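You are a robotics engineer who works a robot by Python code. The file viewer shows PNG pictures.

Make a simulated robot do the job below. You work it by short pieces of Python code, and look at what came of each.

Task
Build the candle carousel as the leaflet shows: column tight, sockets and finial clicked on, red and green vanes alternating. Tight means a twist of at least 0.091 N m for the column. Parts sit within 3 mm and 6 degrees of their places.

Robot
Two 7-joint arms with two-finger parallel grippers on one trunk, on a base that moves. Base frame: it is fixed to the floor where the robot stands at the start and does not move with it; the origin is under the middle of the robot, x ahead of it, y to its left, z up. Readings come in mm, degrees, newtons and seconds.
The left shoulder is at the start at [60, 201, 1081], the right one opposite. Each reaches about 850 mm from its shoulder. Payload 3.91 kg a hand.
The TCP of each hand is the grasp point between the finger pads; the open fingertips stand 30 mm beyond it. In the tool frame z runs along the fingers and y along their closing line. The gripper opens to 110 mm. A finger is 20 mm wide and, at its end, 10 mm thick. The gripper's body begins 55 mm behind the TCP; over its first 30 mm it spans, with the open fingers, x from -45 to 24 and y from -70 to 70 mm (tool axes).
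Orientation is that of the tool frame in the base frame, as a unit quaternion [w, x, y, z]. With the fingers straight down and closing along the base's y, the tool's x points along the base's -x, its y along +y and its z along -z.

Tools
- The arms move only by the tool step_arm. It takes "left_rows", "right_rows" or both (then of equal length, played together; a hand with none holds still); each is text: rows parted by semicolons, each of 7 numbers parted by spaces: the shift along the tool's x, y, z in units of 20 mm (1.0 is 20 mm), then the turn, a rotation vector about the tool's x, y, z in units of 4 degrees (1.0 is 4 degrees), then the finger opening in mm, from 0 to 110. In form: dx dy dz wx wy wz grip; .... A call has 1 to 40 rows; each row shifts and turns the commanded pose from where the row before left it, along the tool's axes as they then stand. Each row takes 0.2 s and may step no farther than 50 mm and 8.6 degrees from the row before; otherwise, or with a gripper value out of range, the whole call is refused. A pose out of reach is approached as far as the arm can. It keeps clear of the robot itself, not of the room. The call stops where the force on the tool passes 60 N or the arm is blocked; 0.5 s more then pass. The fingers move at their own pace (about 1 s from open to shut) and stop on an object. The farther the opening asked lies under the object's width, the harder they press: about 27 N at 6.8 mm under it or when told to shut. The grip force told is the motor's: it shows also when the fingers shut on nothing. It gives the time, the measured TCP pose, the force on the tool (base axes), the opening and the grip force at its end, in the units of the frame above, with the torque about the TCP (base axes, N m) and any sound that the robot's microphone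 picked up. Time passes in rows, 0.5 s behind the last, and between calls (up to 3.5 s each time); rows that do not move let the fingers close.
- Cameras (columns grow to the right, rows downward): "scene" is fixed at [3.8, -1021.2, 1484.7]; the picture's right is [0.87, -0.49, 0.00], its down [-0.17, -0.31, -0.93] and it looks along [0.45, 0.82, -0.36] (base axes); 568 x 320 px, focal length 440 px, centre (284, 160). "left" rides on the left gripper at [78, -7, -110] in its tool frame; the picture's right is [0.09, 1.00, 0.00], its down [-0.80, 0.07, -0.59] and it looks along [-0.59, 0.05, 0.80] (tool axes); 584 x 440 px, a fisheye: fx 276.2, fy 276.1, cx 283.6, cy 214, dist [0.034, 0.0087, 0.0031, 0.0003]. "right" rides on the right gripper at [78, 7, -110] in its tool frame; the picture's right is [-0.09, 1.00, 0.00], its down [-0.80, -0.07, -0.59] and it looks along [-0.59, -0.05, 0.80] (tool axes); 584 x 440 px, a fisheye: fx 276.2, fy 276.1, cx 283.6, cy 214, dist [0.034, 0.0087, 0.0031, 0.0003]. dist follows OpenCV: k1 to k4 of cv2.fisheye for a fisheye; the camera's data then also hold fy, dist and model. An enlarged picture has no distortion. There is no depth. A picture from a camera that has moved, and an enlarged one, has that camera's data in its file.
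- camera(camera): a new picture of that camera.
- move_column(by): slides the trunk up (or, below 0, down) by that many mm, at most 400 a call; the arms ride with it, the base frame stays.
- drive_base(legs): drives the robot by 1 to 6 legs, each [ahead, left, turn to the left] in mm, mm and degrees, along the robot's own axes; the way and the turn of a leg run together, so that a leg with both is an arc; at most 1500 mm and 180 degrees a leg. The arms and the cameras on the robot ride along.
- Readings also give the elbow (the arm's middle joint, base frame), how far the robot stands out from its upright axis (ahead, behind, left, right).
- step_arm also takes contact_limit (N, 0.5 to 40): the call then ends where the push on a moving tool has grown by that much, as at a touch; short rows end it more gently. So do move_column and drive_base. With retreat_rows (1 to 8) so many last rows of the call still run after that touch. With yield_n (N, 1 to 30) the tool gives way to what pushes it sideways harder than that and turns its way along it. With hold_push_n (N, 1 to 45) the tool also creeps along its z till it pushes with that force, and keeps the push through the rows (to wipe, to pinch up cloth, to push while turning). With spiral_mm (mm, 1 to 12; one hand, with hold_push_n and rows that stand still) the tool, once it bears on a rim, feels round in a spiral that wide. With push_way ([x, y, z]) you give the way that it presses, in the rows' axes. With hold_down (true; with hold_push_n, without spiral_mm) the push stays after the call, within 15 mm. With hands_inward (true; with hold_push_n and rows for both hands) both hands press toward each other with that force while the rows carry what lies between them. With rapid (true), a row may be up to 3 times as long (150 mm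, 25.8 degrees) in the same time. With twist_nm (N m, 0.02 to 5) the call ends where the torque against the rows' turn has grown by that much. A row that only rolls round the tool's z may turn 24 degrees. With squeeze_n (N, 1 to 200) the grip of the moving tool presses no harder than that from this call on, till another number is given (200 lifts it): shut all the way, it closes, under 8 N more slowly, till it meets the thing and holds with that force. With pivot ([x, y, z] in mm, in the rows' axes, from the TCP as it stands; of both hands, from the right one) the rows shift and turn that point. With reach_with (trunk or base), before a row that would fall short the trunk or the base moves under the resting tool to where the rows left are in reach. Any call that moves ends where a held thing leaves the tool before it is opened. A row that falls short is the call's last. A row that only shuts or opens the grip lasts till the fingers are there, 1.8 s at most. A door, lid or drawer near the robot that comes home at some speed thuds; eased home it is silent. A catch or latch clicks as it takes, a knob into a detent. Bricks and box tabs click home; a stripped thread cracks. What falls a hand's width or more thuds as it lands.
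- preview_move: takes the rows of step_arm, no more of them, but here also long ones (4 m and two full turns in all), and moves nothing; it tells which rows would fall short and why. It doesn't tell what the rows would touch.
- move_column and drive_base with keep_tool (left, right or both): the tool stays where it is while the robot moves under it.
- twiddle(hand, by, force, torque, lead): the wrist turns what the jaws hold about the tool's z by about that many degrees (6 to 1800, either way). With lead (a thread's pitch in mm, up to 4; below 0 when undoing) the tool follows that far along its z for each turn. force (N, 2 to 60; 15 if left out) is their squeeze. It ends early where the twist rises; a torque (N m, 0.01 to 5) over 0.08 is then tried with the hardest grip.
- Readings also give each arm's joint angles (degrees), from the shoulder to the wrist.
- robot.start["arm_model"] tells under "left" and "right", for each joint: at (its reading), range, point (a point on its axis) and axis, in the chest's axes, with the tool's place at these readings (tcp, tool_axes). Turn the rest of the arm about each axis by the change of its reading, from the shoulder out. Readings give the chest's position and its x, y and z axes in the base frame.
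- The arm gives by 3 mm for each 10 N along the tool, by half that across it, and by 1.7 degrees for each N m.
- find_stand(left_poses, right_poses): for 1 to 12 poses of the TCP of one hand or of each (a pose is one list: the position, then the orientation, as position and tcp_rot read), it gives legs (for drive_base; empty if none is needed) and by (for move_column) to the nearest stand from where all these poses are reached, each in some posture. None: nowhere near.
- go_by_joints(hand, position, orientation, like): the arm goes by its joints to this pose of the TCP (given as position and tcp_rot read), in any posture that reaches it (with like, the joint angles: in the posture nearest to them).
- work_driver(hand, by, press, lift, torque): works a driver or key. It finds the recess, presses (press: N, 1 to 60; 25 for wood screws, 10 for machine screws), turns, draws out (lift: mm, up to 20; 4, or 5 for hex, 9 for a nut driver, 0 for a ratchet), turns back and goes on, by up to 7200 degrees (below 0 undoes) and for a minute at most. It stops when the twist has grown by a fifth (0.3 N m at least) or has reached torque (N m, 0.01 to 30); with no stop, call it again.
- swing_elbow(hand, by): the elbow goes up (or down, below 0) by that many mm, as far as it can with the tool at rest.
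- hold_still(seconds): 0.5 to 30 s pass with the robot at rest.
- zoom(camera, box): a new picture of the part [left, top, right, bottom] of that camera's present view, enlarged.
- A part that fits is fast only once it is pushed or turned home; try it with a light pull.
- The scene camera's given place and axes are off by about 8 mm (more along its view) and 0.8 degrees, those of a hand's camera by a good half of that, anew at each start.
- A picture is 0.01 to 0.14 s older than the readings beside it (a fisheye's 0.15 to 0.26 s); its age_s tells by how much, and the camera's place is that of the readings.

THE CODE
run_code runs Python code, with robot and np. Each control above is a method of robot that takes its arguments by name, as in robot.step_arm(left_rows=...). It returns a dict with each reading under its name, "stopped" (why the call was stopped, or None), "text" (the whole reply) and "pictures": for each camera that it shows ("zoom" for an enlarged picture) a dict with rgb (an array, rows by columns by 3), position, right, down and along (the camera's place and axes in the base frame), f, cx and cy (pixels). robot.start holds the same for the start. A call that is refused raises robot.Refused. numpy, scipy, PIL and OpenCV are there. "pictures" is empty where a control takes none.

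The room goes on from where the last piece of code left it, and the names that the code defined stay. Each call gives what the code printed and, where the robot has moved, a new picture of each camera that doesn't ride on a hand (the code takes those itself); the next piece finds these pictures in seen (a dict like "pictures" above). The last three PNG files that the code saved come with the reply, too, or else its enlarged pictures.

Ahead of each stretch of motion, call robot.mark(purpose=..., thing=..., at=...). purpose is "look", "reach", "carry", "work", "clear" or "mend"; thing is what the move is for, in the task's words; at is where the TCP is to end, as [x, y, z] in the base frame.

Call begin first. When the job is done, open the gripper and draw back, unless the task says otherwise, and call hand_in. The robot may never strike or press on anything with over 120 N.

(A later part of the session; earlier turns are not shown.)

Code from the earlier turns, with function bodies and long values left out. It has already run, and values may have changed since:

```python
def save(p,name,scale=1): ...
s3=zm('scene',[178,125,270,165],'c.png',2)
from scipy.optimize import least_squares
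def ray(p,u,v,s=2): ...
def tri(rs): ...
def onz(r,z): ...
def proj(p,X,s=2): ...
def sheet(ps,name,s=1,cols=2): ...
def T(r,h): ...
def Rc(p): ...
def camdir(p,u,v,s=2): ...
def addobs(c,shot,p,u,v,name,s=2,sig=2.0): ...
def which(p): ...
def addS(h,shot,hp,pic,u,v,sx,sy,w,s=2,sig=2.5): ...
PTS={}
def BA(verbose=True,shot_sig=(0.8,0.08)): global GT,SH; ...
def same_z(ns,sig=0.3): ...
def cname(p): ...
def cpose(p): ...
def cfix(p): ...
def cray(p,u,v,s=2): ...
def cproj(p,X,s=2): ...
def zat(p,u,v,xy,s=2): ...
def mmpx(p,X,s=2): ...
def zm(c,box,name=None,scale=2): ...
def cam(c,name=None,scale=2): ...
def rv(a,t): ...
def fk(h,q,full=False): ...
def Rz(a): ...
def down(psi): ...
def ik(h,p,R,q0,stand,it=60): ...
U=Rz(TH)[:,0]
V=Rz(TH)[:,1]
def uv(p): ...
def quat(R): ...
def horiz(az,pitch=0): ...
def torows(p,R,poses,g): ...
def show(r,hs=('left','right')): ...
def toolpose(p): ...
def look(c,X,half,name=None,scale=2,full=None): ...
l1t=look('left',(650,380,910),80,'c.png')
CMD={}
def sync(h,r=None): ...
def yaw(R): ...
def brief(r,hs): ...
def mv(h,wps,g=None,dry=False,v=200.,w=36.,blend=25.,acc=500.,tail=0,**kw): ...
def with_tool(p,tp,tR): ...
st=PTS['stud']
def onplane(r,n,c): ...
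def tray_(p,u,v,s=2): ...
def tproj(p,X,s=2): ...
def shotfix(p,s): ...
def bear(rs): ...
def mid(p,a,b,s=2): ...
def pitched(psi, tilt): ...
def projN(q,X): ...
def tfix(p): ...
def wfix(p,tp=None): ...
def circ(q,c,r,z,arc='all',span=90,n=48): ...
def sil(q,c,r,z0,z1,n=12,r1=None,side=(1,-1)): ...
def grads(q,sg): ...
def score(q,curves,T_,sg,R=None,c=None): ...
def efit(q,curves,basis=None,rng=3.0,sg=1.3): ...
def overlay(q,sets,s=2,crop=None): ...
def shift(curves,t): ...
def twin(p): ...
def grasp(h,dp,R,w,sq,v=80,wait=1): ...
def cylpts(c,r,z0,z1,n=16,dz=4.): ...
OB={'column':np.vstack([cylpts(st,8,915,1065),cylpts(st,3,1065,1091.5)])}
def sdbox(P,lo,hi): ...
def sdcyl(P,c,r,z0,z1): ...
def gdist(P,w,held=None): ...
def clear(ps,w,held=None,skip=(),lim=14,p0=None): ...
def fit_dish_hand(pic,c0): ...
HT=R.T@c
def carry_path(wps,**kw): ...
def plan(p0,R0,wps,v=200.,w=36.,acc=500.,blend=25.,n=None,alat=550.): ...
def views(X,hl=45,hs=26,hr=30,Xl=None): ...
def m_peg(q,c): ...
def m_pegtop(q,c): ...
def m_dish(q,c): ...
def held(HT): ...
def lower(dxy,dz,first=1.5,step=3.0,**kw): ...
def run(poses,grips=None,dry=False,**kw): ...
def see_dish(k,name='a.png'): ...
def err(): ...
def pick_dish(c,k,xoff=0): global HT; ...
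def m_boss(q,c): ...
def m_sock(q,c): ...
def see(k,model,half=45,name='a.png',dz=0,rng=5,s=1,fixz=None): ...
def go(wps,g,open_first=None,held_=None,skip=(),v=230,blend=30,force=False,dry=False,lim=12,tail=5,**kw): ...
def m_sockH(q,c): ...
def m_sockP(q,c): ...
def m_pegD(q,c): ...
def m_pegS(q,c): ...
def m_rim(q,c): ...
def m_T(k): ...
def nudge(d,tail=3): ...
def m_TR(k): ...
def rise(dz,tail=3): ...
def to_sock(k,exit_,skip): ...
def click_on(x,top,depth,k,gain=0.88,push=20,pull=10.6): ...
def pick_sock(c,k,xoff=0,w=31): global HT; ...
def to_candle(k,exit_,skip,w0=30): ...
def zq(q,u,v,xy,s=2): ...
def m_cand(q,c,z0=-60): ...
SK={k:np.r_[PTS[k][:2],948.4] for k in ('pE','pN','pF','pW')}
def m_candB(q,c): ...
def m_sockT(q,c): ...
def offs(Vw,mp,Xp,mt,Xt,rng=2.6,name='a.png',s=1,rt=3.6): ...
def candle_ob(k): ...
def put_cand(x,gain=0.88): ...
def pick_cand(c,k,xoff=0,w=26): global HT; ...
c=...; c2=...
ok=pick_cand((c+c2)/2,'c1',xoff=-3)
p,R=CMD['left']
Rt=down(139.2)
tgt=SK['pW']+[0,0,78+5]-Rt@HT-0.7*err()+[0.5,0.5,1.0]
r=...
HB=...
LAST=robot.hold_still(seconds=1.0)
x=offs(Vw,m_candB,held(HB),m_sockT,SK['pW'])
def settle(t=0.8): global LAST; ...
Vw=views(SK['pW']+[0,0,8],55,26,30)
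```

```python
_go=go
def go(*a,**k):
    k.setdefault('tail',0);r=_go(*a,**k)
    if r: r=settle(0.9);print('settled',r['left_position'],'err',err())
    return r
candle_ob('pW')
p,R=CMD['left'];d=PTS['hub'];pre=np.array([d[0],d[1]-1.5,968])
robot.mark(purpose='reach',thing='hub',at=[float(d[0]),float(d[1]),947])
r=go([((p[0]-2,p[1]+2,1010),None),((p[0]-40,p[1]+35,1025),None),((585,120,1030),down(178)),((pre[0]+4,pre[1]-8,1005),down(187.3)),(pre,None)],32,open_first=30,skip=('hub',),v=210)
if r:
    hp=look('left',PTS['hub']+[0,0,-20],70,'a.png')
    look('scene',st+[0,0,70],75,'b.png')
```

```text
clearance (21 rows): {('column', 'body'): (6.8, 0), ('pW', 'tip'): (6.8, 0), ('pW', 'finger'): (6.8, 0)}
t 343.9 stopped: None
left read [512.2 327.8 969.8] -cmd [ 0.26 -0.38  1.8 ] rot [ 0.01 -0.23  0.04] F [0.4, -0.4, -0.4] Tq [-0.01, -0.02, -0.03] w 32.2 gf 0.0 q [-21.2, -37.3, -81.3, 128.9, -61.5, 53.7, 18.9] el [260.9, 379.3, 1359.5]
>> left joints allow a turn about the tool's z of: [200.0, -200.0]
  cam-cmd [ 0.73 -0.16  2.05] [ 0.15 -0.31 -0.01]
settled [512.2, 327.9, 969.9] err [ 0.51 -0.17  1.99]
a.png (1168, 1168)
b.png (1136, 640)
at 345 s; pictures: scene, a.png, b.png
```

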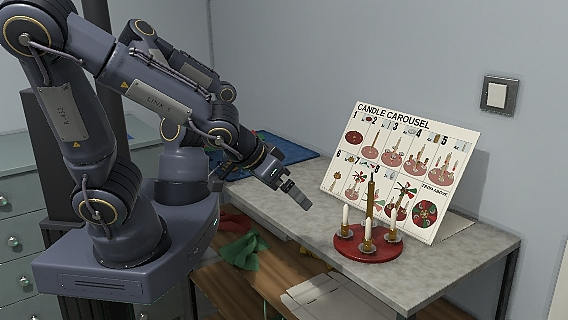

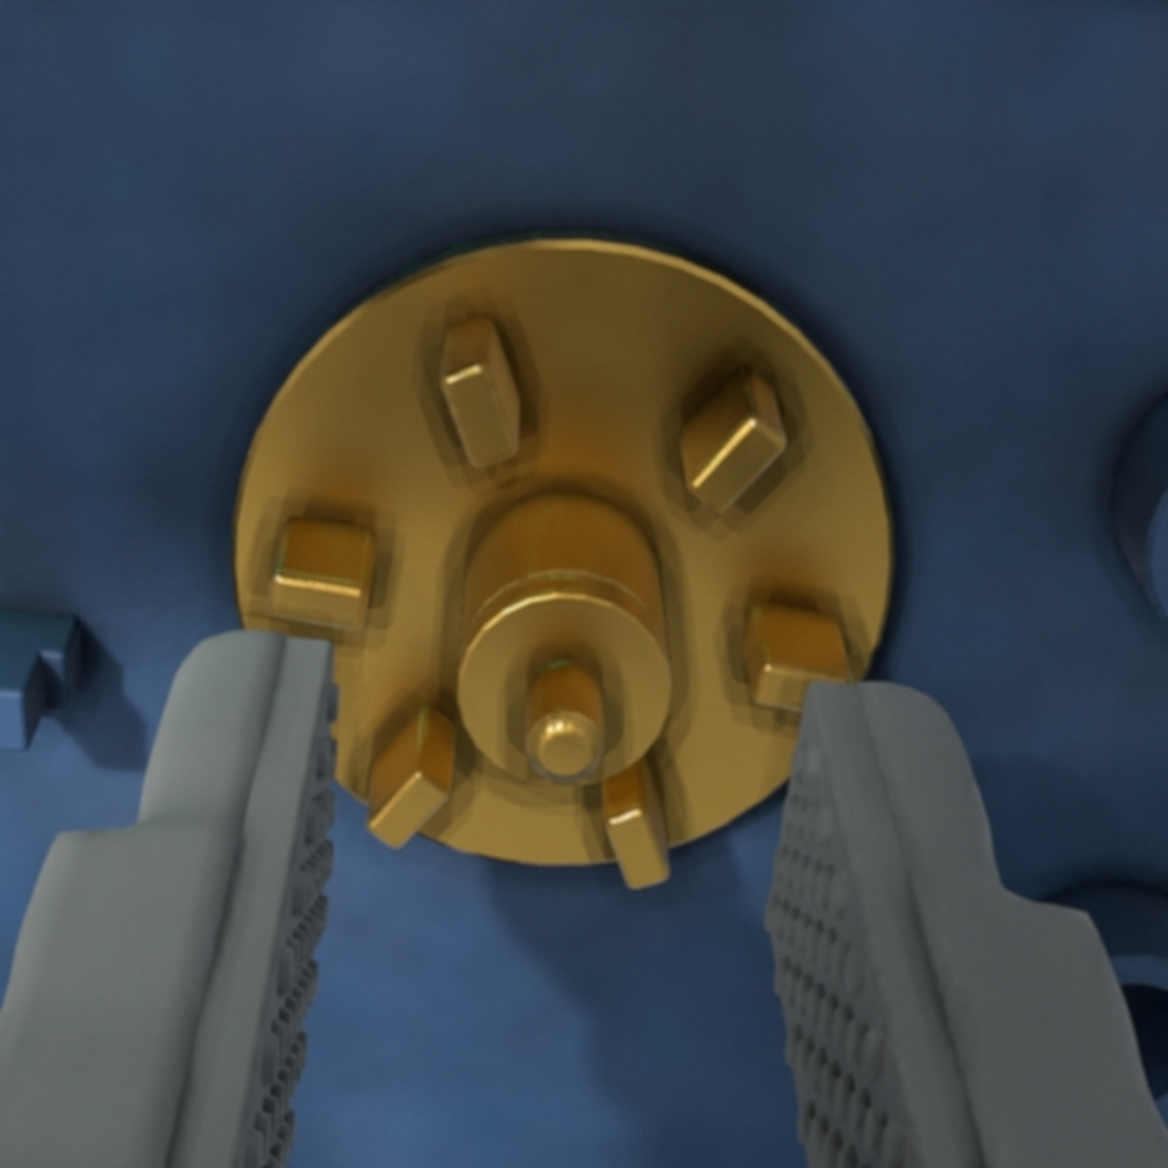

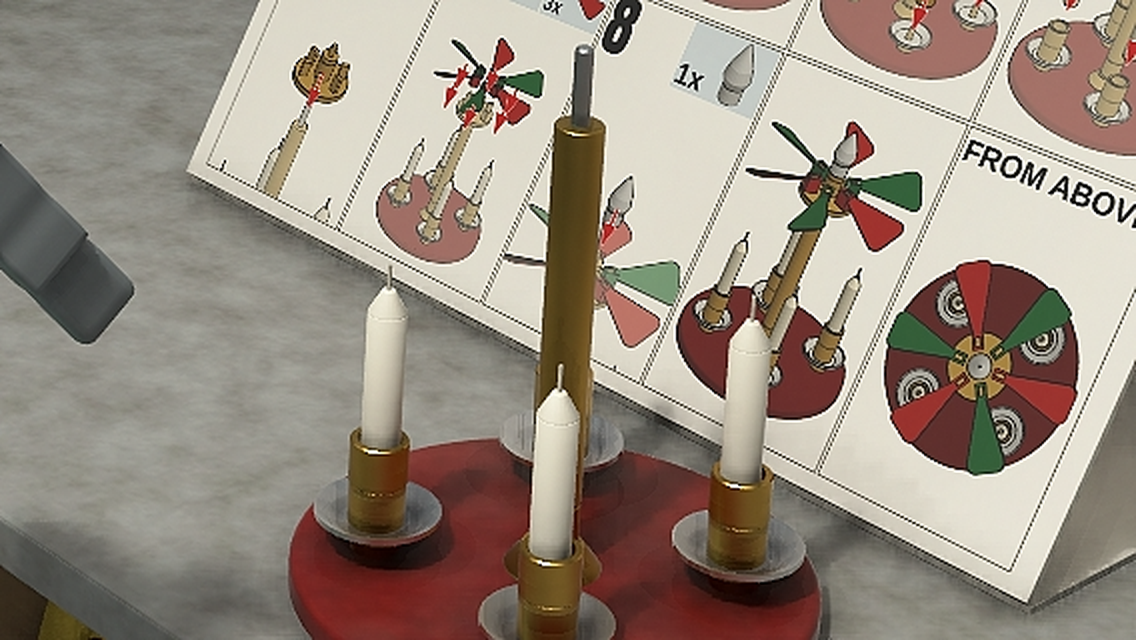

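```python
q=twin(hp);tp=(toolpose(hp)[0]+T(LAST,'left')[0])/2
tip=onz(ray(q,565,745),PTS['hub'][2]-tp[2]);print('tip',tip)
# disc
best=[]
for rr in np.arange(28,29.6,0.2):
    cv=[circ(q,tip,rr,-31,(-100,100)),circ(q,tip,rr,-31,(150,210))];t,s,v=efit(q,cv,basis=np.eye(3),rng=2);best.append((rr,t.round(2),round(s,2)))
print(best)
tabs=[(481,418),(737,466),(637,850),(409,810),(319,604)];idx=[0,-1,-3,-4,-5]
def f(x):
    return np.concatenate([(projN(q,tip+[x[0]*np.cos(np.radians(x[2]+60*i)),x[0]*np.sin(np.radians(x[2]+60*i)),x[1]])+.5)*2-.5-np.array(t_) for t_,i in zip(tabs,idx)])
S=least_squares(f,[21,-19,210]);print('tabs r,z,angle',S.x,S.fun)
zt=tip[2]+S.x[1]
print('tab corners',np.linalg.norm(onz(ray(q,276,580),zt)-onz(ray(q,364,594),zt)),np.linalg.norm(onz(ray(q,364,594),zt)-onz(ray(q,360,629),zt)),np.linalg.norm(onz(ray(q,446,377),zt)-onz(ray(q,482,367),zt)))
print('boss top z',zq(q,564,690,tip)-tip[2],'dia',np.linalg.norm(onz(ray(q,458,692),tip[2]-9)-onz(ray(q,671,688),tip[2]-9)),'boss foot',zq(q,563,493,tip+9*down(187)[:,0])-tip[2],'lower dia',np.linalg.norm(onz(ray(q,467,590),tip[2]-30)-onz(ray(q,661,585),tip[2]-30)))
print('tab foot',zq(q,327,519,onz(ray(q,320,586),zt))-tip[2])
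```

```text
tip [  0.15   0.41 -35.63]
[(np.float64(28.0), array([-1.92, -0.47,  5.53]), np.float64(0.76)), (np.float64(28.2), array([-1.4 , -0.34,  4.33]), np.float64(0.76)), (np.float64(28.4), array([-0.89, -0.22,  3.13]), np.float64(0.76)), (np.float64(28.599999999999998), array([-0.37, -0.09,  1.93]), np.float64(0.76)), (np.float64(28.799999999999997), array([0.14, 0.03, 0.74]), np.float64(0.76)), (np.float64(28.999999999999996), array([ 0.66,  0.16, -0.46]), np.float64(0.76)), (np.float64(29.199999999999996), array([ 1.17,  0.29, -1.66]), np.float64(0.76)), (np.float64(29.399999999999995), array([ 1.69,  0.41, -2.86]), np.float64(0.76)), (np.float64(29.599999999999994), array([ 2.2 ,  0.54, -4.05]), np.float64(0.76))]
tabs r,z,angle [ 20.21 -16.65 211.4 ] [-1.49 -0.14 -0.81  1.43 -0.1  -0.74 -1.01  0.09 -0.82 -0.67]
tab corners 7.100397743045432 3.0867576808853388 2.835201201502905
boss top z -9.093380066393195 dia 16.812271830222375 boss foot -27.289678519695713 lower dia 16.899584699400922
tab foot -30.039836609342984
at 345 s; pictures: none, as the robot has not moved
```

```python
print('cradle',onz(ray(q,80,620),912-tp[2]),onz(ray(q,80,690),900-tp[2]),'cup',onz(ray(q,1115,500),900-tp[2]))
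p,R=CMD['left'];Rg=down(181.4)
pg=p+tip+[0,0,2.5]
ps=plan(p,R,[(p+[tip[0],tip[1],-10],Rg),(pg,None)],v=45,acc=200,blend=6,w=20)
print(len(ps))
r=run({'left':ps+[ps[-1]]*3},{'left':[54]*(len(ps)+2)+[0]},squeeze_n=200);OB.pop('hub')
settle(0.5)
hp2=look('left',PTS['hub']+[0,0,-20],75)
def tabrect(c,ang,z,r=20.2,a=3.7,b=1.6,n=5):
    e=np.array([np.cos(np.radians(ang)),np.sin(np.radians(ang)),0]);f_=np.array([-e[1],e[0],0]);o=np.array(c)+e*r+[0,0,z]
    C=[o+e*a+f_*b,o-e*a+f_*b,o-e*a-f_*b,o+e*a-f_*b]
    return [np.linspace(C[i],C[(i+1)%4],n if i%2==0 else 3) for i in range(4)]
def m_hubH(q,c): return [circ(q,c,28.75,-30.2,(-55,55)),circ(q,c,28.75,-30.2,(150,210)),circ(q,c,8.4,-9.1),circ(q,c,3,-1.0,'far')]
q=twin(hp2);c0=np.array([0,0,-2.5]);cv=m_hubH(q,c0);t,s,v=efit(q,cv,basis=np.eye(3),rng=3);HT=CMD['left'][1].T@(c0+t);print(HT,s)
save(overlay(q,[(shift(cv,t),(255,0,0)),(sum([tabrect(c0+t,31.4+60*i,-16.65) for i in range(6)],[]),(0,255,0))]),'a.png')
```

```text
cradle [  9.17 -39.19 -57.99] [ 22.22 -40.13 -69.99] cup [-15.65  46.11 -69.99]
6
t 347.4 stopped: None
left read [511.  328.5 938.2] -cmd [-1.09 -0.09  3.33] rot [ 0.   -0.11 -0.02] F [-0.3, 0.7, 1.9] Tq [-0.06, 0.0, 0.02] w 48.4 gf 27.1 q [-28.1, -39.7, -90.5, 129.5, -68.7, 50.6, 17.5] el [279.5, 394.6, 1341.6]
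>> left joints allow a turn about the tool's z of: [190.0, -190.0]
  cam-cmd [-0.88  0.09  1.91] [ 0.07 -0.05 -0.12]
[-0.07 -0.22  3.32] 0.684965169125155
a.png (1168, 1168)
at 348 s; pictures: scene, a.png
```

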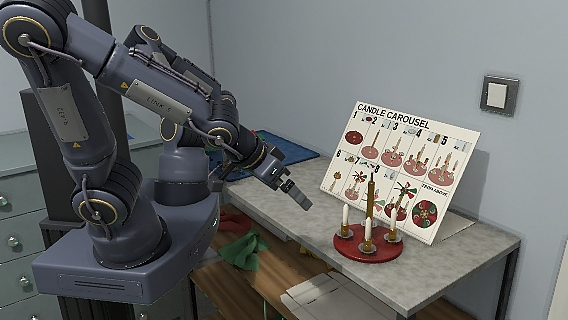

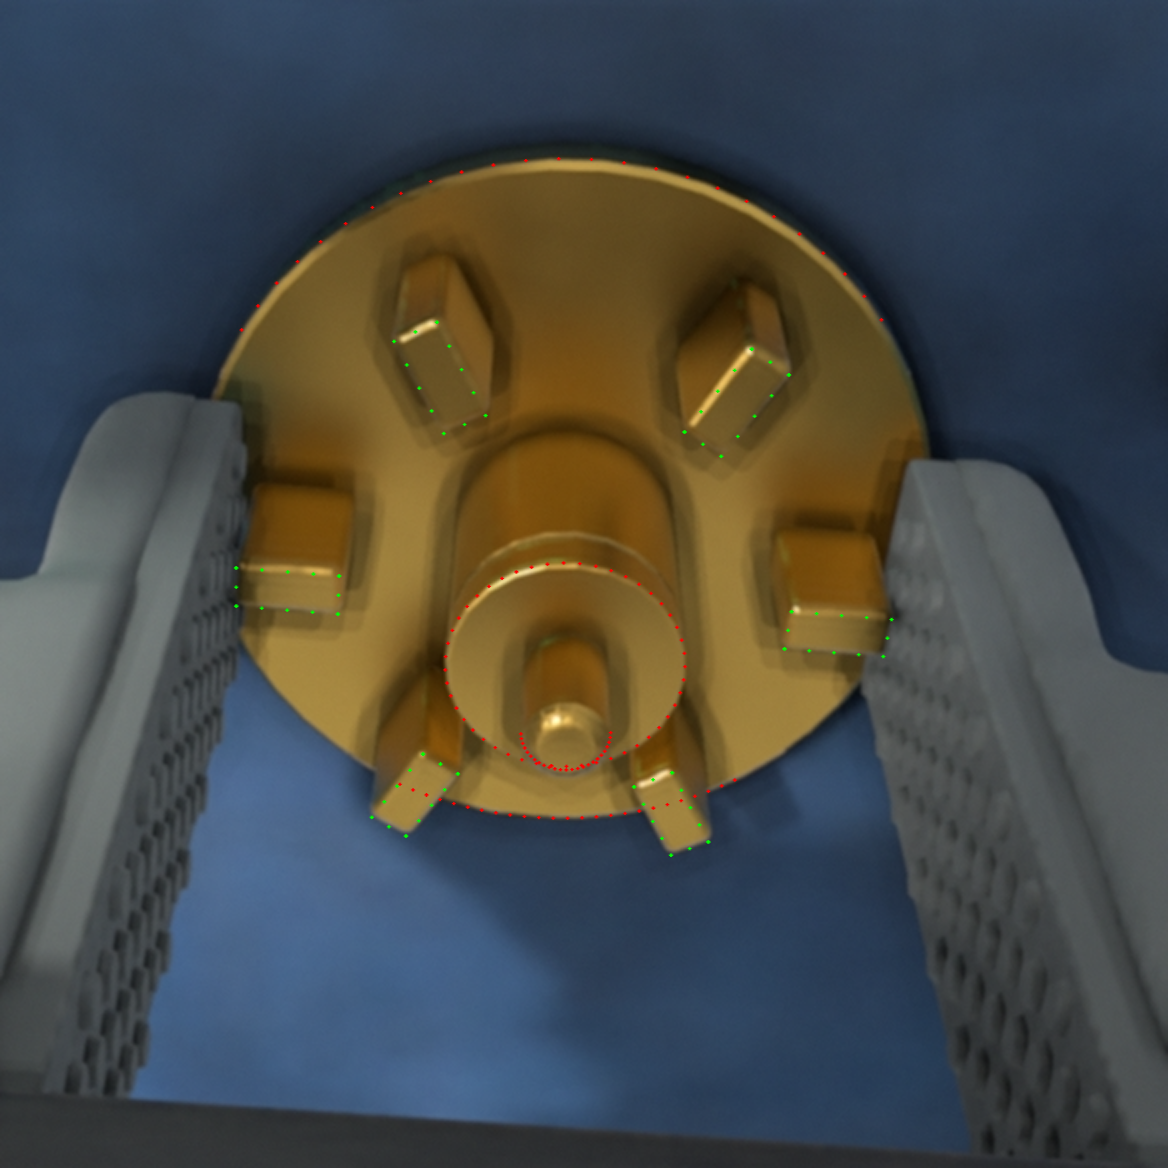

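```python
Vp={'scene':look('scene',st+[0,0,152],22),'right':look('right',st+[0,0,152],26)}
PIN=np.array([st[0],st[1],1091.3])
def m_pin(q,c): return sil(q,c,3,-25,-1.5,14)+[circ(q,c,3,-1,'far',n=16),circ(q,c,7.9,-26.2,'near',110)]+sil(q,c,7.9,-42,-27,10)
for cn,pic in Vp.items():
    q=wfix(pic);print(cn,efit(q,m_pin(q,PIN),rng=4)[:2])
p,R=CMD['left'];Rt=down(183.8)
tgt=PIN+[0,0,35+5]-Rt@HT-0.7*err()+[1.0,0.5,1.0]
robot.mark(purpose='carry',thing='hub',at=[626,-296,1108])
r=go([(p+[0,0,60],None),((590,130,1085),None),((tgt[0],tgt[1]+70,1152),Rt),((tgt[0],tgt[1],1152),None),(tgt,None)],0,held_=[((0,0),29,19,38.5)],v=210)
def m_hubP(q,c):
    if q['cam']=='left': return m_hubH(q,c)
    return [circ(q,c,28.75,-35,'near',88),circ(q,c,28.75,-30.2,'near',100),circ(q,c,8.4,-9.1,'near',90),circ(q,c,3,-1.0,'far',n=16)]+sil(q,c,28.75,-35,-30.2,4)+sil(q,c,3,-8,-1,6)+sil(q,c,8.4,-16,-9.3,6)
def m_pinT(q,c):
    if q['cam']=='left': return None
    return sil(q,c,3,-25,-10,10)+[circ(q,c,7.9,-26.2,'near',110)]+sil(q,c,7.9,-42,-27,10)
if r:
    Vw=views(PIN+[0,0,0],70,36,42,Xl=PIN+[0,0,5]);x=offs(Vw,m_hubP,held(HT),{'scene':m_pinT,'right':m_pinT},PIN)
```

```text
scene (array([-0.11,  0.16,  0.12]), np.float64(0.7549812950077485))
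right (array([0.44, 0.48, 2.3 ]), np.float64(0.7132210168887244))
clearance (21 rows): {('column', 'held0'): (3.8, 19)}
t 353.1 stopped: None
left read [ 627.3 -297.6 1135.5] -cmd [-0.5  -2.55  1.73] rot [ 0.24 -0.22 -0.25] F [0.6, 0.5, -1.5] Tq [-0.02, 0.02, 0.02] w 48.4 gf 27.1 q [-36.6, 50.3, -31.7, 58.0, 4.1, 81.4, 55.1] el [434.2, -53.0, 1388.5]
>> left joints allow a turn about the tool's z of: [250.0, -130.0]
  cam-cmd [-0.63  0.3   1.53] [ 0.39 -0.24 -0.25]
settled [627.3, -297.5, 1135.3] err [-0.55 -1.08  1.46]
scene part [-0.04  0.11  0.14] 0.71 target [-0.1   0.25  0.27] 0.78 lateral 1.13 along [ 0.76 -0.65  0.  ]
right part [-0.07 -0.03 -0.92] 0.67 target [ 0.37 -0.3   1.73] 0.65 lateral 0.60 along [ 0.03 -1.    0.  ]
part - target [ 1.19 -0.45 40.18] res [ 0.06  0.37 -0.11 -0.34]
a.png (1168, 1168) 584 584
at 354 s; pictures: scene, a.png
```

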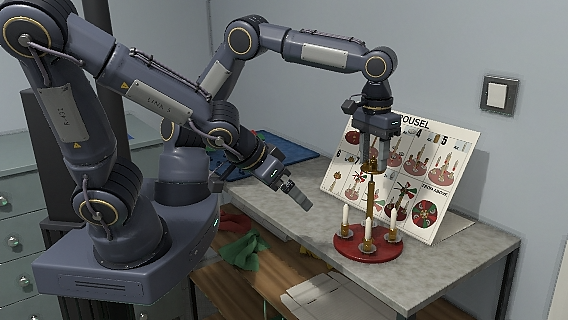

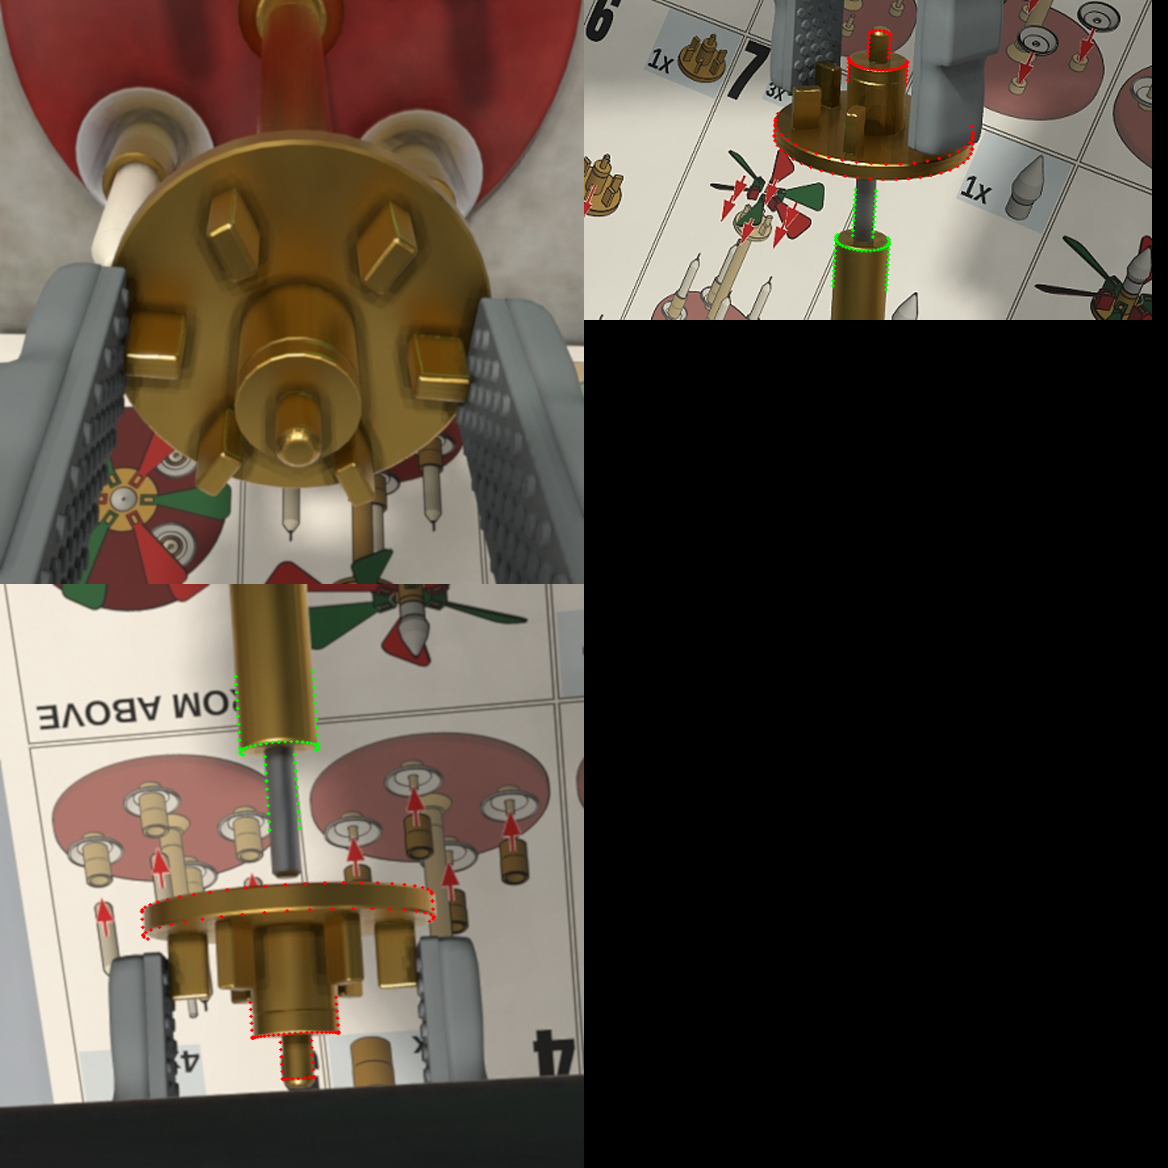

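```python
z0=LAST['left_position'][2]
r=lower(-x[:2]*0.95,x[2]-35+27.5,first=1.0,step=2.6,contact_limit=4)
print('depth',z0-r['left_position'][2]-(x[2]-35))
settle(0.5)
Vw=views(PIN+[0,0,-10],70,36,42,Xl=PIN+[0,0,-10])
def m_colT(q,c): return sil(q,c,7.9,-55,-38,10)
sheet([Vw['left'],Vw['scene'],Vw['right']],'a.png')
```

```text
t 357.5 stopped: stopped in row 14 (left hand): the force on the tool changed by as much as was asked; the commanded pose now lies on the row's line, as far along as the tool got
left read [ 624.9 -295.8 1107.9] -cmd [-1.77 -1.18  6.81] rot [ 0.23 -0.11 -0.25] F [-0.4, -1.4, -0.4] Tq [0.0, 0.05, 0.03] w 48.4 gf 27.3 q [-36.3, 51.1, -31.3, 61.6, 4.3, 77.0, 55.0] el [436.0, -56.2, 1384.4]
>> left joints allow a turn about the tool's z of: [250.0, -140.0] | stopped in row 14 (left hand): the force on the tool changed by as much as was asked; the commanded pose now lies on the row's line, as far along as the tool got
  cam-cmd [-0.54 -1.96  5.52] [ 0.34 -0.1  -0.35]
  resync [ 625.52 -296.19 1107.26]
  cmd kept [ 626.67 -294.62 1105.8 ]
depth 22.22035577194785
a.png (1168, 1168) 584 584
at 358 s; pictures: scene, a.png
```

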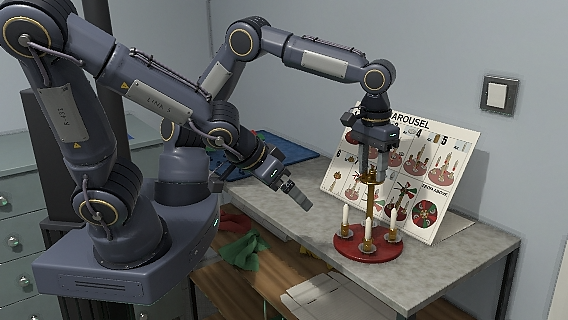

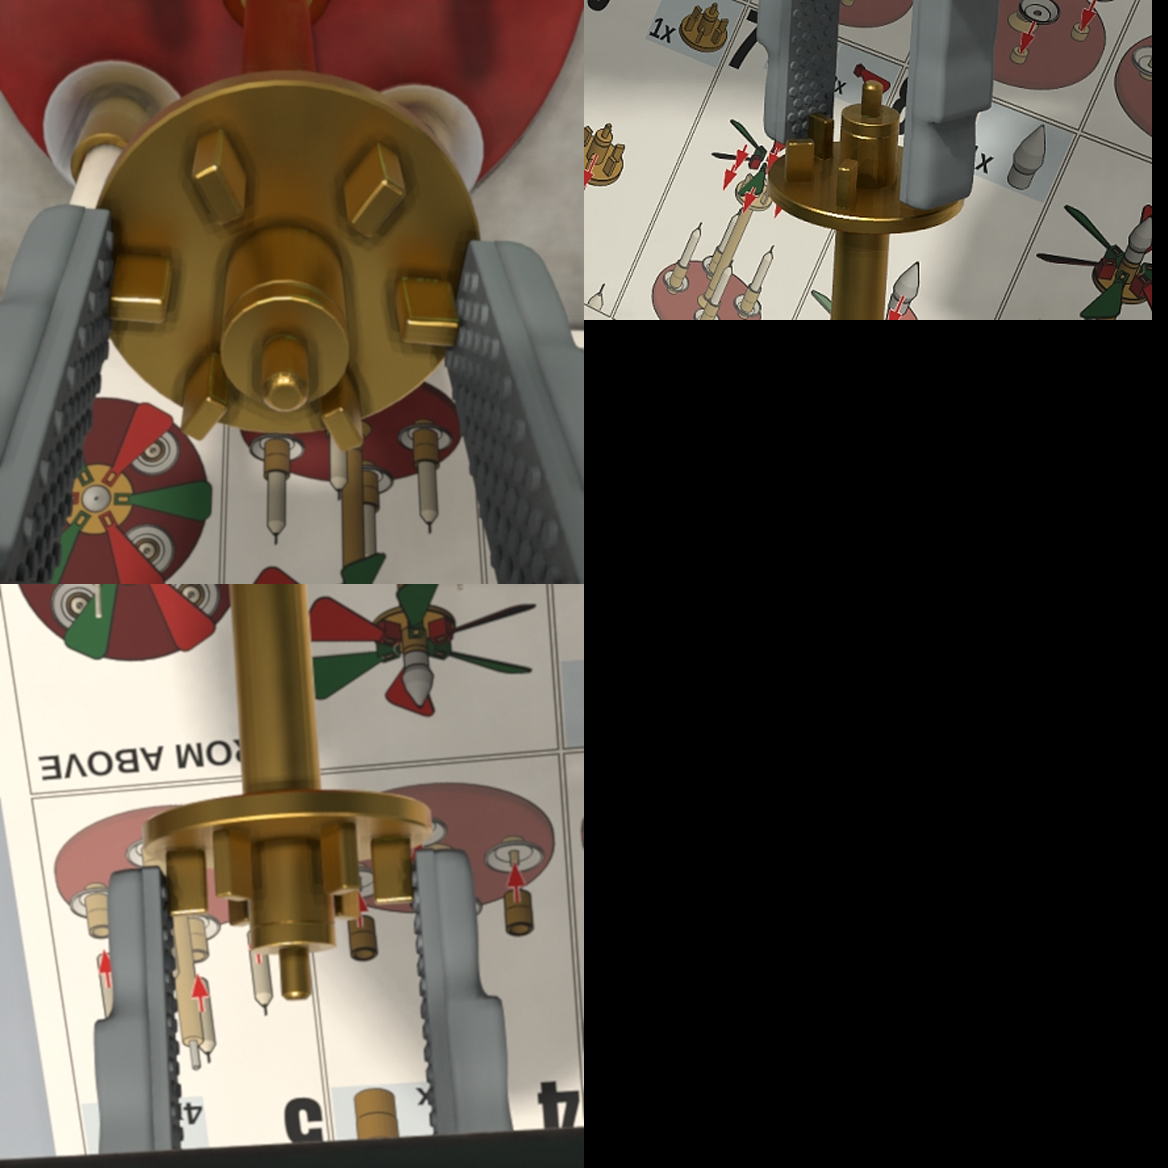

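```python
HUB=PIN+[0,0,13]
OB['rotor']=np.vstack([cylpts(HUB,29,1069,1074,40),cylpts(HUB,8.5,1074,1095),cylpts(HUB,3,1095,1104.5)])
p,R=CMD['left'];d=PTS['g1'];pre=np.array([d[0],d[1]-1.5,972])-U*0
robot.mark(purpose='reach',thing='vane',at=[float(d[0]),float(d[1]),945])
r=go([((p[0],p[1],1146),None),((p[0],p[1]+70,1146),None),((600,200,1050),down(187.3)),((pre[0]+4,pre[1]-12,1000),None),(pre,None)],lambda a:60 if a[0][1]<-230 else 24,open_first=60,skip=('g1','rotor'),v=220)
if r:
    vp=look('left',PTS['g1']+U*20,70,'a.png')
    vp2=look('left',PTS['g1'],28,'b.png')
    vp3=look('left',PTS['r1']+U*15,50,'c.png')
```

```text
clearance (26 rows): {}
t 364.7 stopped: None
left read [464.7 523.4 975. ] -cmd [-0.26 -0.11  3.  ] rot [0.23 0.01 0.04] F [-0.3, -0.2, 0.3] Tq [0.02, 0.02, -0.03] w 24.6 gf 0.1 q [-16.8, -47.8, -92.5, 99.4, -57.0, 63.3, -19.6] el [214.7, 394.7, 1321.4]
>> left joints allow a turn about the tool's z of: [160.0, -220.0]
  cam-cmd [0.19 0.67 2.33] [ 0.26  0.03 -0.13]
settled [464.5, 523.3, 975.1] err [-0.19  0.2   2.71]
a.png (1168, 1168)
b.png (1168, 1168)
c.png (1168, 1168)
at 366 s; pictures: scene, a.png, b.png, c.png
```

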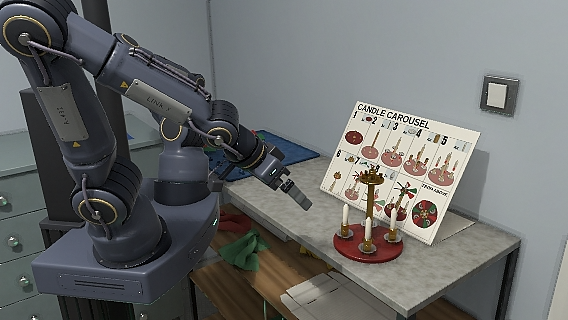

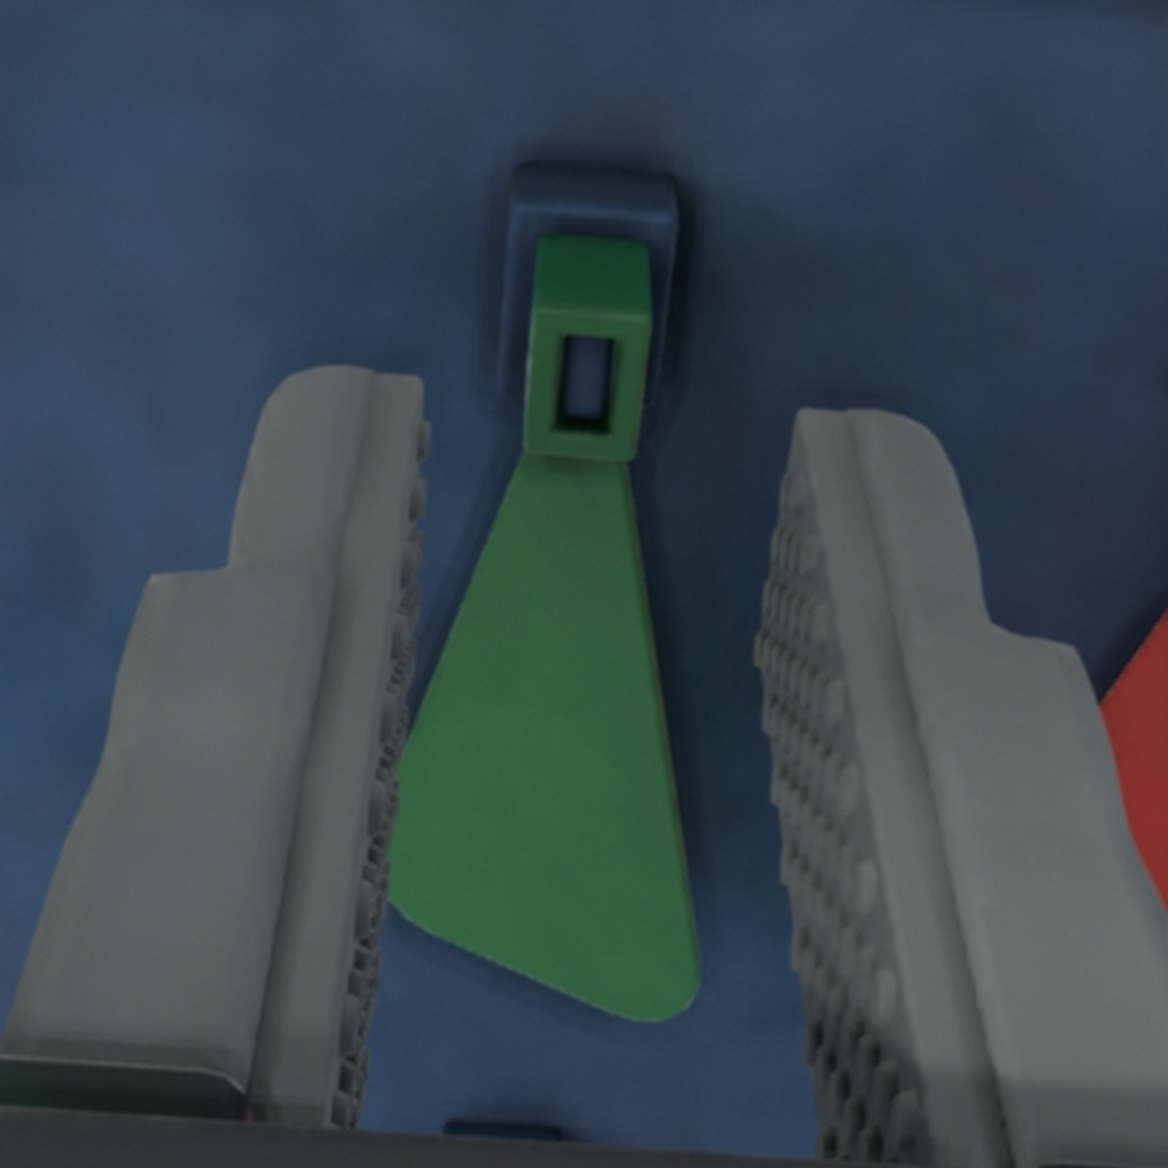

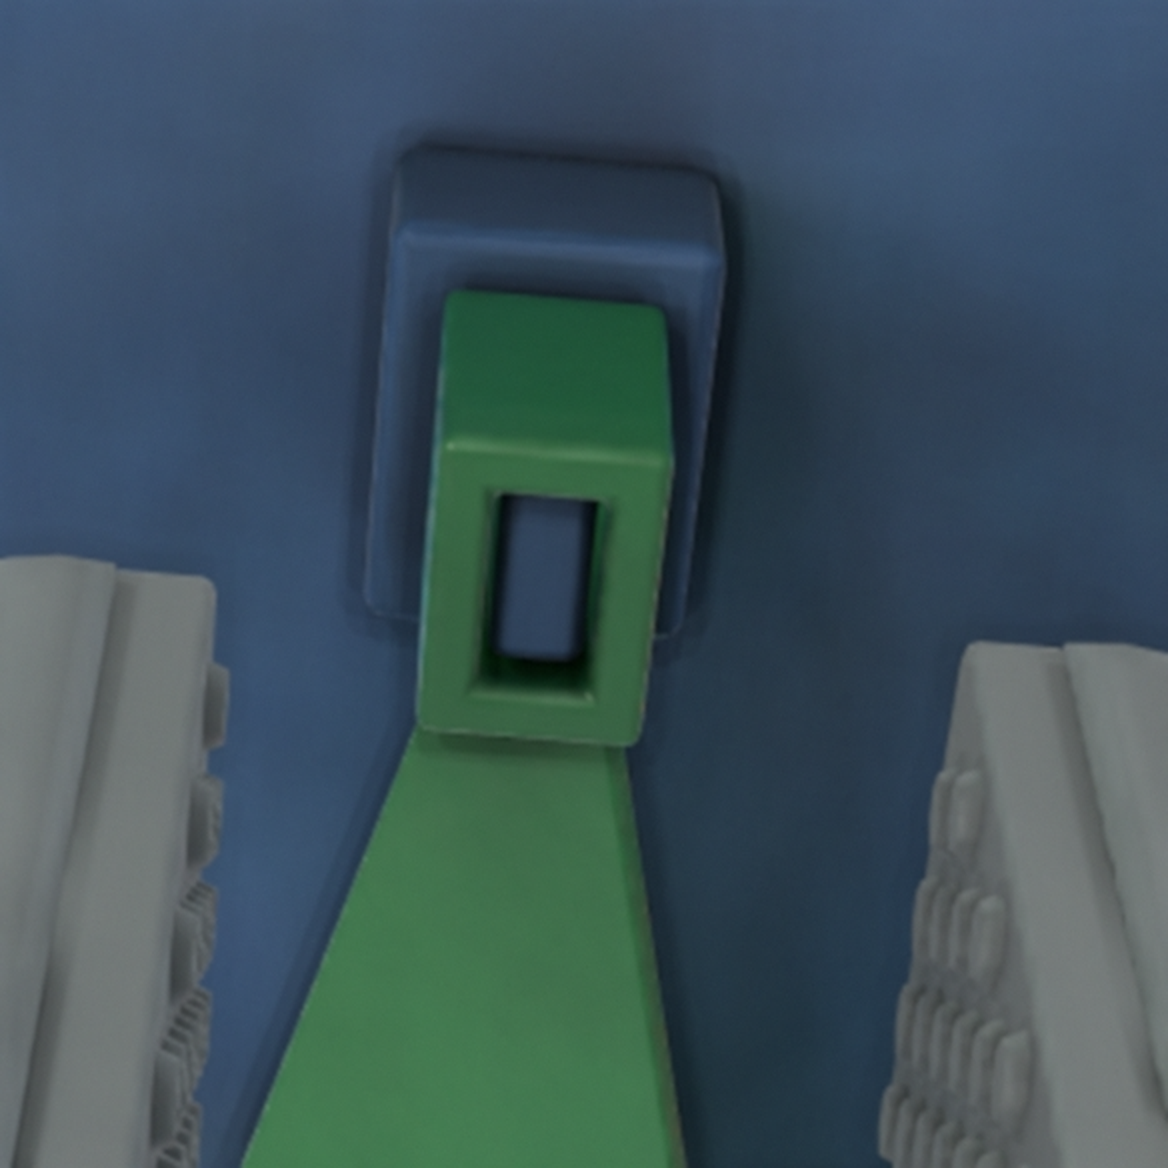

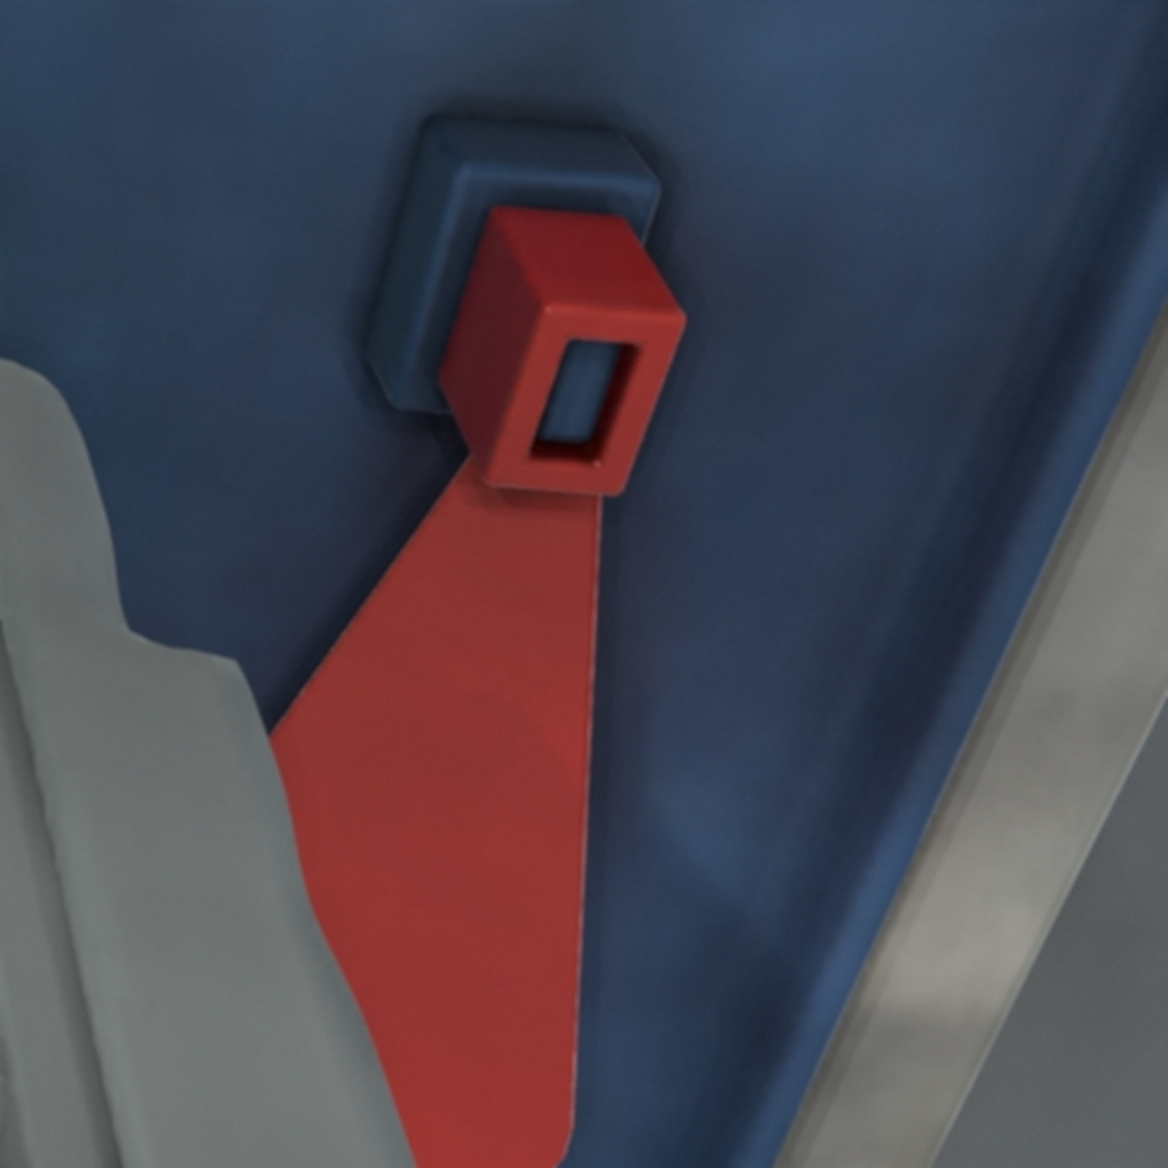

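```python
q=twin(vp2);tp=(toolpose(vp2)[0]+T(LAST,'left')[0])/2;zt=922.8-tp[2]
def uvw(X): return np.array([X@U,X@V,X[2]])
C4=[onz(ray(q,*a),zt) for a in ((438,441),(675,458),(641,748),(416,728))];print('outer',[uvw(c) for c in C4])
H4=[onz(ray(q,*a),zt) for a in ((498,493),(601,500),(587,690),(478,682))];print('hole',[uvw(c) for c in H4])
c0=np.mean(C4,0);print('centre',uvw(c0),c0+tp)
print('sleeve bottom',zq(q,556,295,(C4[0]+C4[1])/2)-zt,'tab top far edge',zq(q,537,660,c0+U*3.7)-zt)
# blade from this view and the scene/other views
qa=twin(vp)
for z in (-2,-4,-6): print(z,[uvw(onz(ray(qa,*a),zt+z)-c0).round(1) for a in ((522,455),(628,460),(400,760),(395,903),(650,1020),(700,975))])
print('g3 blade corners',[uvw(tri([cray(*a),cray(*b)])[0]-PTS['g3']) for a,b in (((s3,1071,243),(l1t,738,852)),((s3,1020,178),(l1t,876,785)))])
print('r2 blade corners',[uvw(tri([cray(*a),cray(*b)])[0]-PTS['r2']) for a,b in (((s3,776,316),(l1t,742,575)),((s3,728,243),(l1t,912,465)))])
print('root (scene)',[zat(s3,*a,PTS['r2']+U*6)-PTS['r2'][2] for a in ((606,313),(600,292))])
```

```text
outer [array([ -5.78,  -5.28, -51.91]), array([ -5.89,   3.95, -51.91]), array([  6.7 ,   3.94, -51.91]), array([  6.6 ,  -5.22, -51.91])]
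hole [array([ -3.83,  -2.78, -51.91]), array([ -3.89,   1.26, -51.91]), array([  4.31,   1.51, -51.91]), array([  4.34,  -2.89, -51.91])]
centre [  0.41  -0.65 -51.91] [465.26 523.12 922.8 ]
sleeve bottom -15.69033164325134 tab top far edge -1.8923066134973396
-2 [array([ 7.5, -4.6, -2. ]), array([ 7.2,  4.1, -2. ]), array([ 39.1, -13.4,  -2. ]), array([ 55.7, -13.2,  -2. ]), array([68.4, 12.6, -2. ]), array([62.2, 16.8, -2. ])]
-4 [array([ 8.6, -4.6, -4. ]), array([ 8.3,  4.3, -4. ]), array([ 40.5, -13.4,  -4. ]), array([ 57.4, -13.2,  -4. ]), array([70.2, 12.8, -4. ]), array([63.9, 17.1, -4. ])]
-6 [array([ 9.6, -4.5, -6. ]), array([ 9.3,  4.4, -6. ]), array([ 41.9, -13.5,  -6. ]), array([ 59. , -13.3,  -6. ]), array([72. , 13.1, -6. ]), array([65.6, 17.4, -6. ])]
g3 blade corners [array([ 63.03, -17.35, -13.72]), array([63.77, 16.  ,  0.74])]
r2 blade corners [array([ 62.47, -16.91, -15.11]), array([62.31, 14.21,  2.11])]
root (scene) [np.float64(-6.505910592312944), np.float64(0.7797862648865248)]
at 366 s; pictures: none, as the robot has not moved
```

```python
def vane_pose(top,th,lean,du=0,dz=0):
    """tool pose for a sleeve whose top centre is top and whose blade points along th; lean>0: hand over the hub"""
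    e=Rz(th)[:,0];R=pitched(th+180,lean)
    apex=np.array(top)+e*((4.65 if lean<0 else -1.65)+du)+[0,0,-5.5+dz]
    return apex-R@np.array([-10 if lean<0 else 10,0,30]),R
stand=[142.2,10.4,-38.0,1131]
PLAN=[('g1',93.8,-30),('g3',333.8,30),('r3',273.8,30),('r1',153.8,-30),('g2',213.8,-30),('r2',33.8,-30)]
for k,th,lean in PLAN:
    p0,R0=vane_pose(PTS[k],7.3,lean);p1,R1=vane_pose(HUB+Rz(th)[:,0]*20.2+[0,0,-15+20],th,lean)
    qa,e,el=ik('left',p0,R0,[50,30,-40,85,25,50,-55],stand,200)
    psi=(th+180+40)%360-40;out=[]
    for f in np.linspace(0,1,30):
        R=pitched(187.3+(psi-187.3)*f,lean);p=p0*(1-f)+p1*f+[80*np.sin(np.pi*f),0,30*np.sin(np.pi*f)]
        qb,e2,el2=ik('left',p,R,qa if f==0 else qb,stand,100);out.append(e2)
    print(k,th,psi,qa.round(0),round(e,1),'->',qb.round(0),round(max(out),1))
```

```text
g1 93.8 273.8 [ 64.  40. -50.  83.  10.  65. -61.] 0.0 -> [-50.  39. -55.  90.  42.  51. 113.] 0.0
g3 333.8 153.79999999999995 [ 82.  32. -18.  83.  59.  39. -92.] 0.0 -> [-38.  38. -17.  83. -33.  47.  53.] 0.0
r3 273.8 93.80000000000001 [ 88.  39. -20.  69.  58.  48. -89.] 0.0 -> [ -8.  35.  13.  82. -14.  45. -26.] 0.0
r1 153.8 -26.19999999999999 [ 74.  46. -49.  70.  13.  71. -66.] 0.0 -> [ -40.   33.  -14.   91.  -40.   48. -119.] 0.0
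g2 213.8 33.80000000000001 [ 76.  56. -46.  41.  16.  90. -55.] 0.0 -> [-43.  56. -20.  57. -30.  86. -74.] 0.0
r2 33.8 213.8 [ 64.  49. -47.  59.  13.  82. -52.] 0.0 -> [-25.  53. -41.  53.  40.  93.  66.] 0.0
at 366 s; pictures: none, as the robot has not moved
```

```python
topc=CMD['left'][0]+c0
pg,Rg=vane_pose(topc,7.3,-30)
r=mv('left',[(pg+[0,0,9],Rg)],g=18,v=120,w=30,acc=300);settle(0.9)
def vlook(X,half=30,name=None,s=2): return look('left',X,half,name,s)
vp=vlook(PTS['g1'],30)
def rect(c,th,a,b,z=0,n=7,tilt=0):
    e=Rz(th)[:,0];f_=Rz(th)[:,1];M=rv(f_,np.radians(tilt));o=np.array(c,float)
    C=[o+M@(e*a*i+f_*b*j+[0,0,z]) for i,j in ((1,1),(-1,1),(-1,-1),(1,-1))]
    return [np.linspace(C[i]*.92+C[(i+1)%4]*.08,C[i]*.08+C[(i+1)%4]*.92,n) for i in range(4)]
def m_sl(q,c,th=7.3): return rect(c,th,6.25,4.55)+rect(c,th,4.1,2.1)
q=twin(vp);tp=(toolpose(vp)[0]+T(LAST,'left')[0])/2;c=PTS['g1']-tp
t,s,v=efit(q,m_sl(q,c),basis=np.eye(3)[:2],rng=3);print(c+t,s,'want',topc-(pg+[0,0,9]),'world',c+t+tp)
save(overlay(q,[(m_sl(q,c+t),(255,0,0))]),'a.png')
```

```text
t 367.5 stopped: None
left read [477.9 523.  957.1] -cmd [ 1.55 -1.31  2.53] rot [ 0.19 -0.13  0.01] F [1.0, -1.3, 0.3] Tq [0.01, -0.01, 0.01] w 18.5 gf 0.1 q [-45.1, -46.6, -111.9, 84.3, -61.1, 89.3, -13.2] el [329.2, 430.4, 1290.6]
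>> left joints allow a turn about the tool's z of: [160.0, -190.0]
  cam-cmd [ 1.69 -1.08  3.11] [ 0.18 -0.11 -0.13]
[-12.19  -0.67 -34.65] 0.5984077832465161 want [-10.9   -1.4  -34.48] world [465.66 522.46 922.7 ]
a.png (1168, 1168)
at 368 s; pictures: scene, a.png
```

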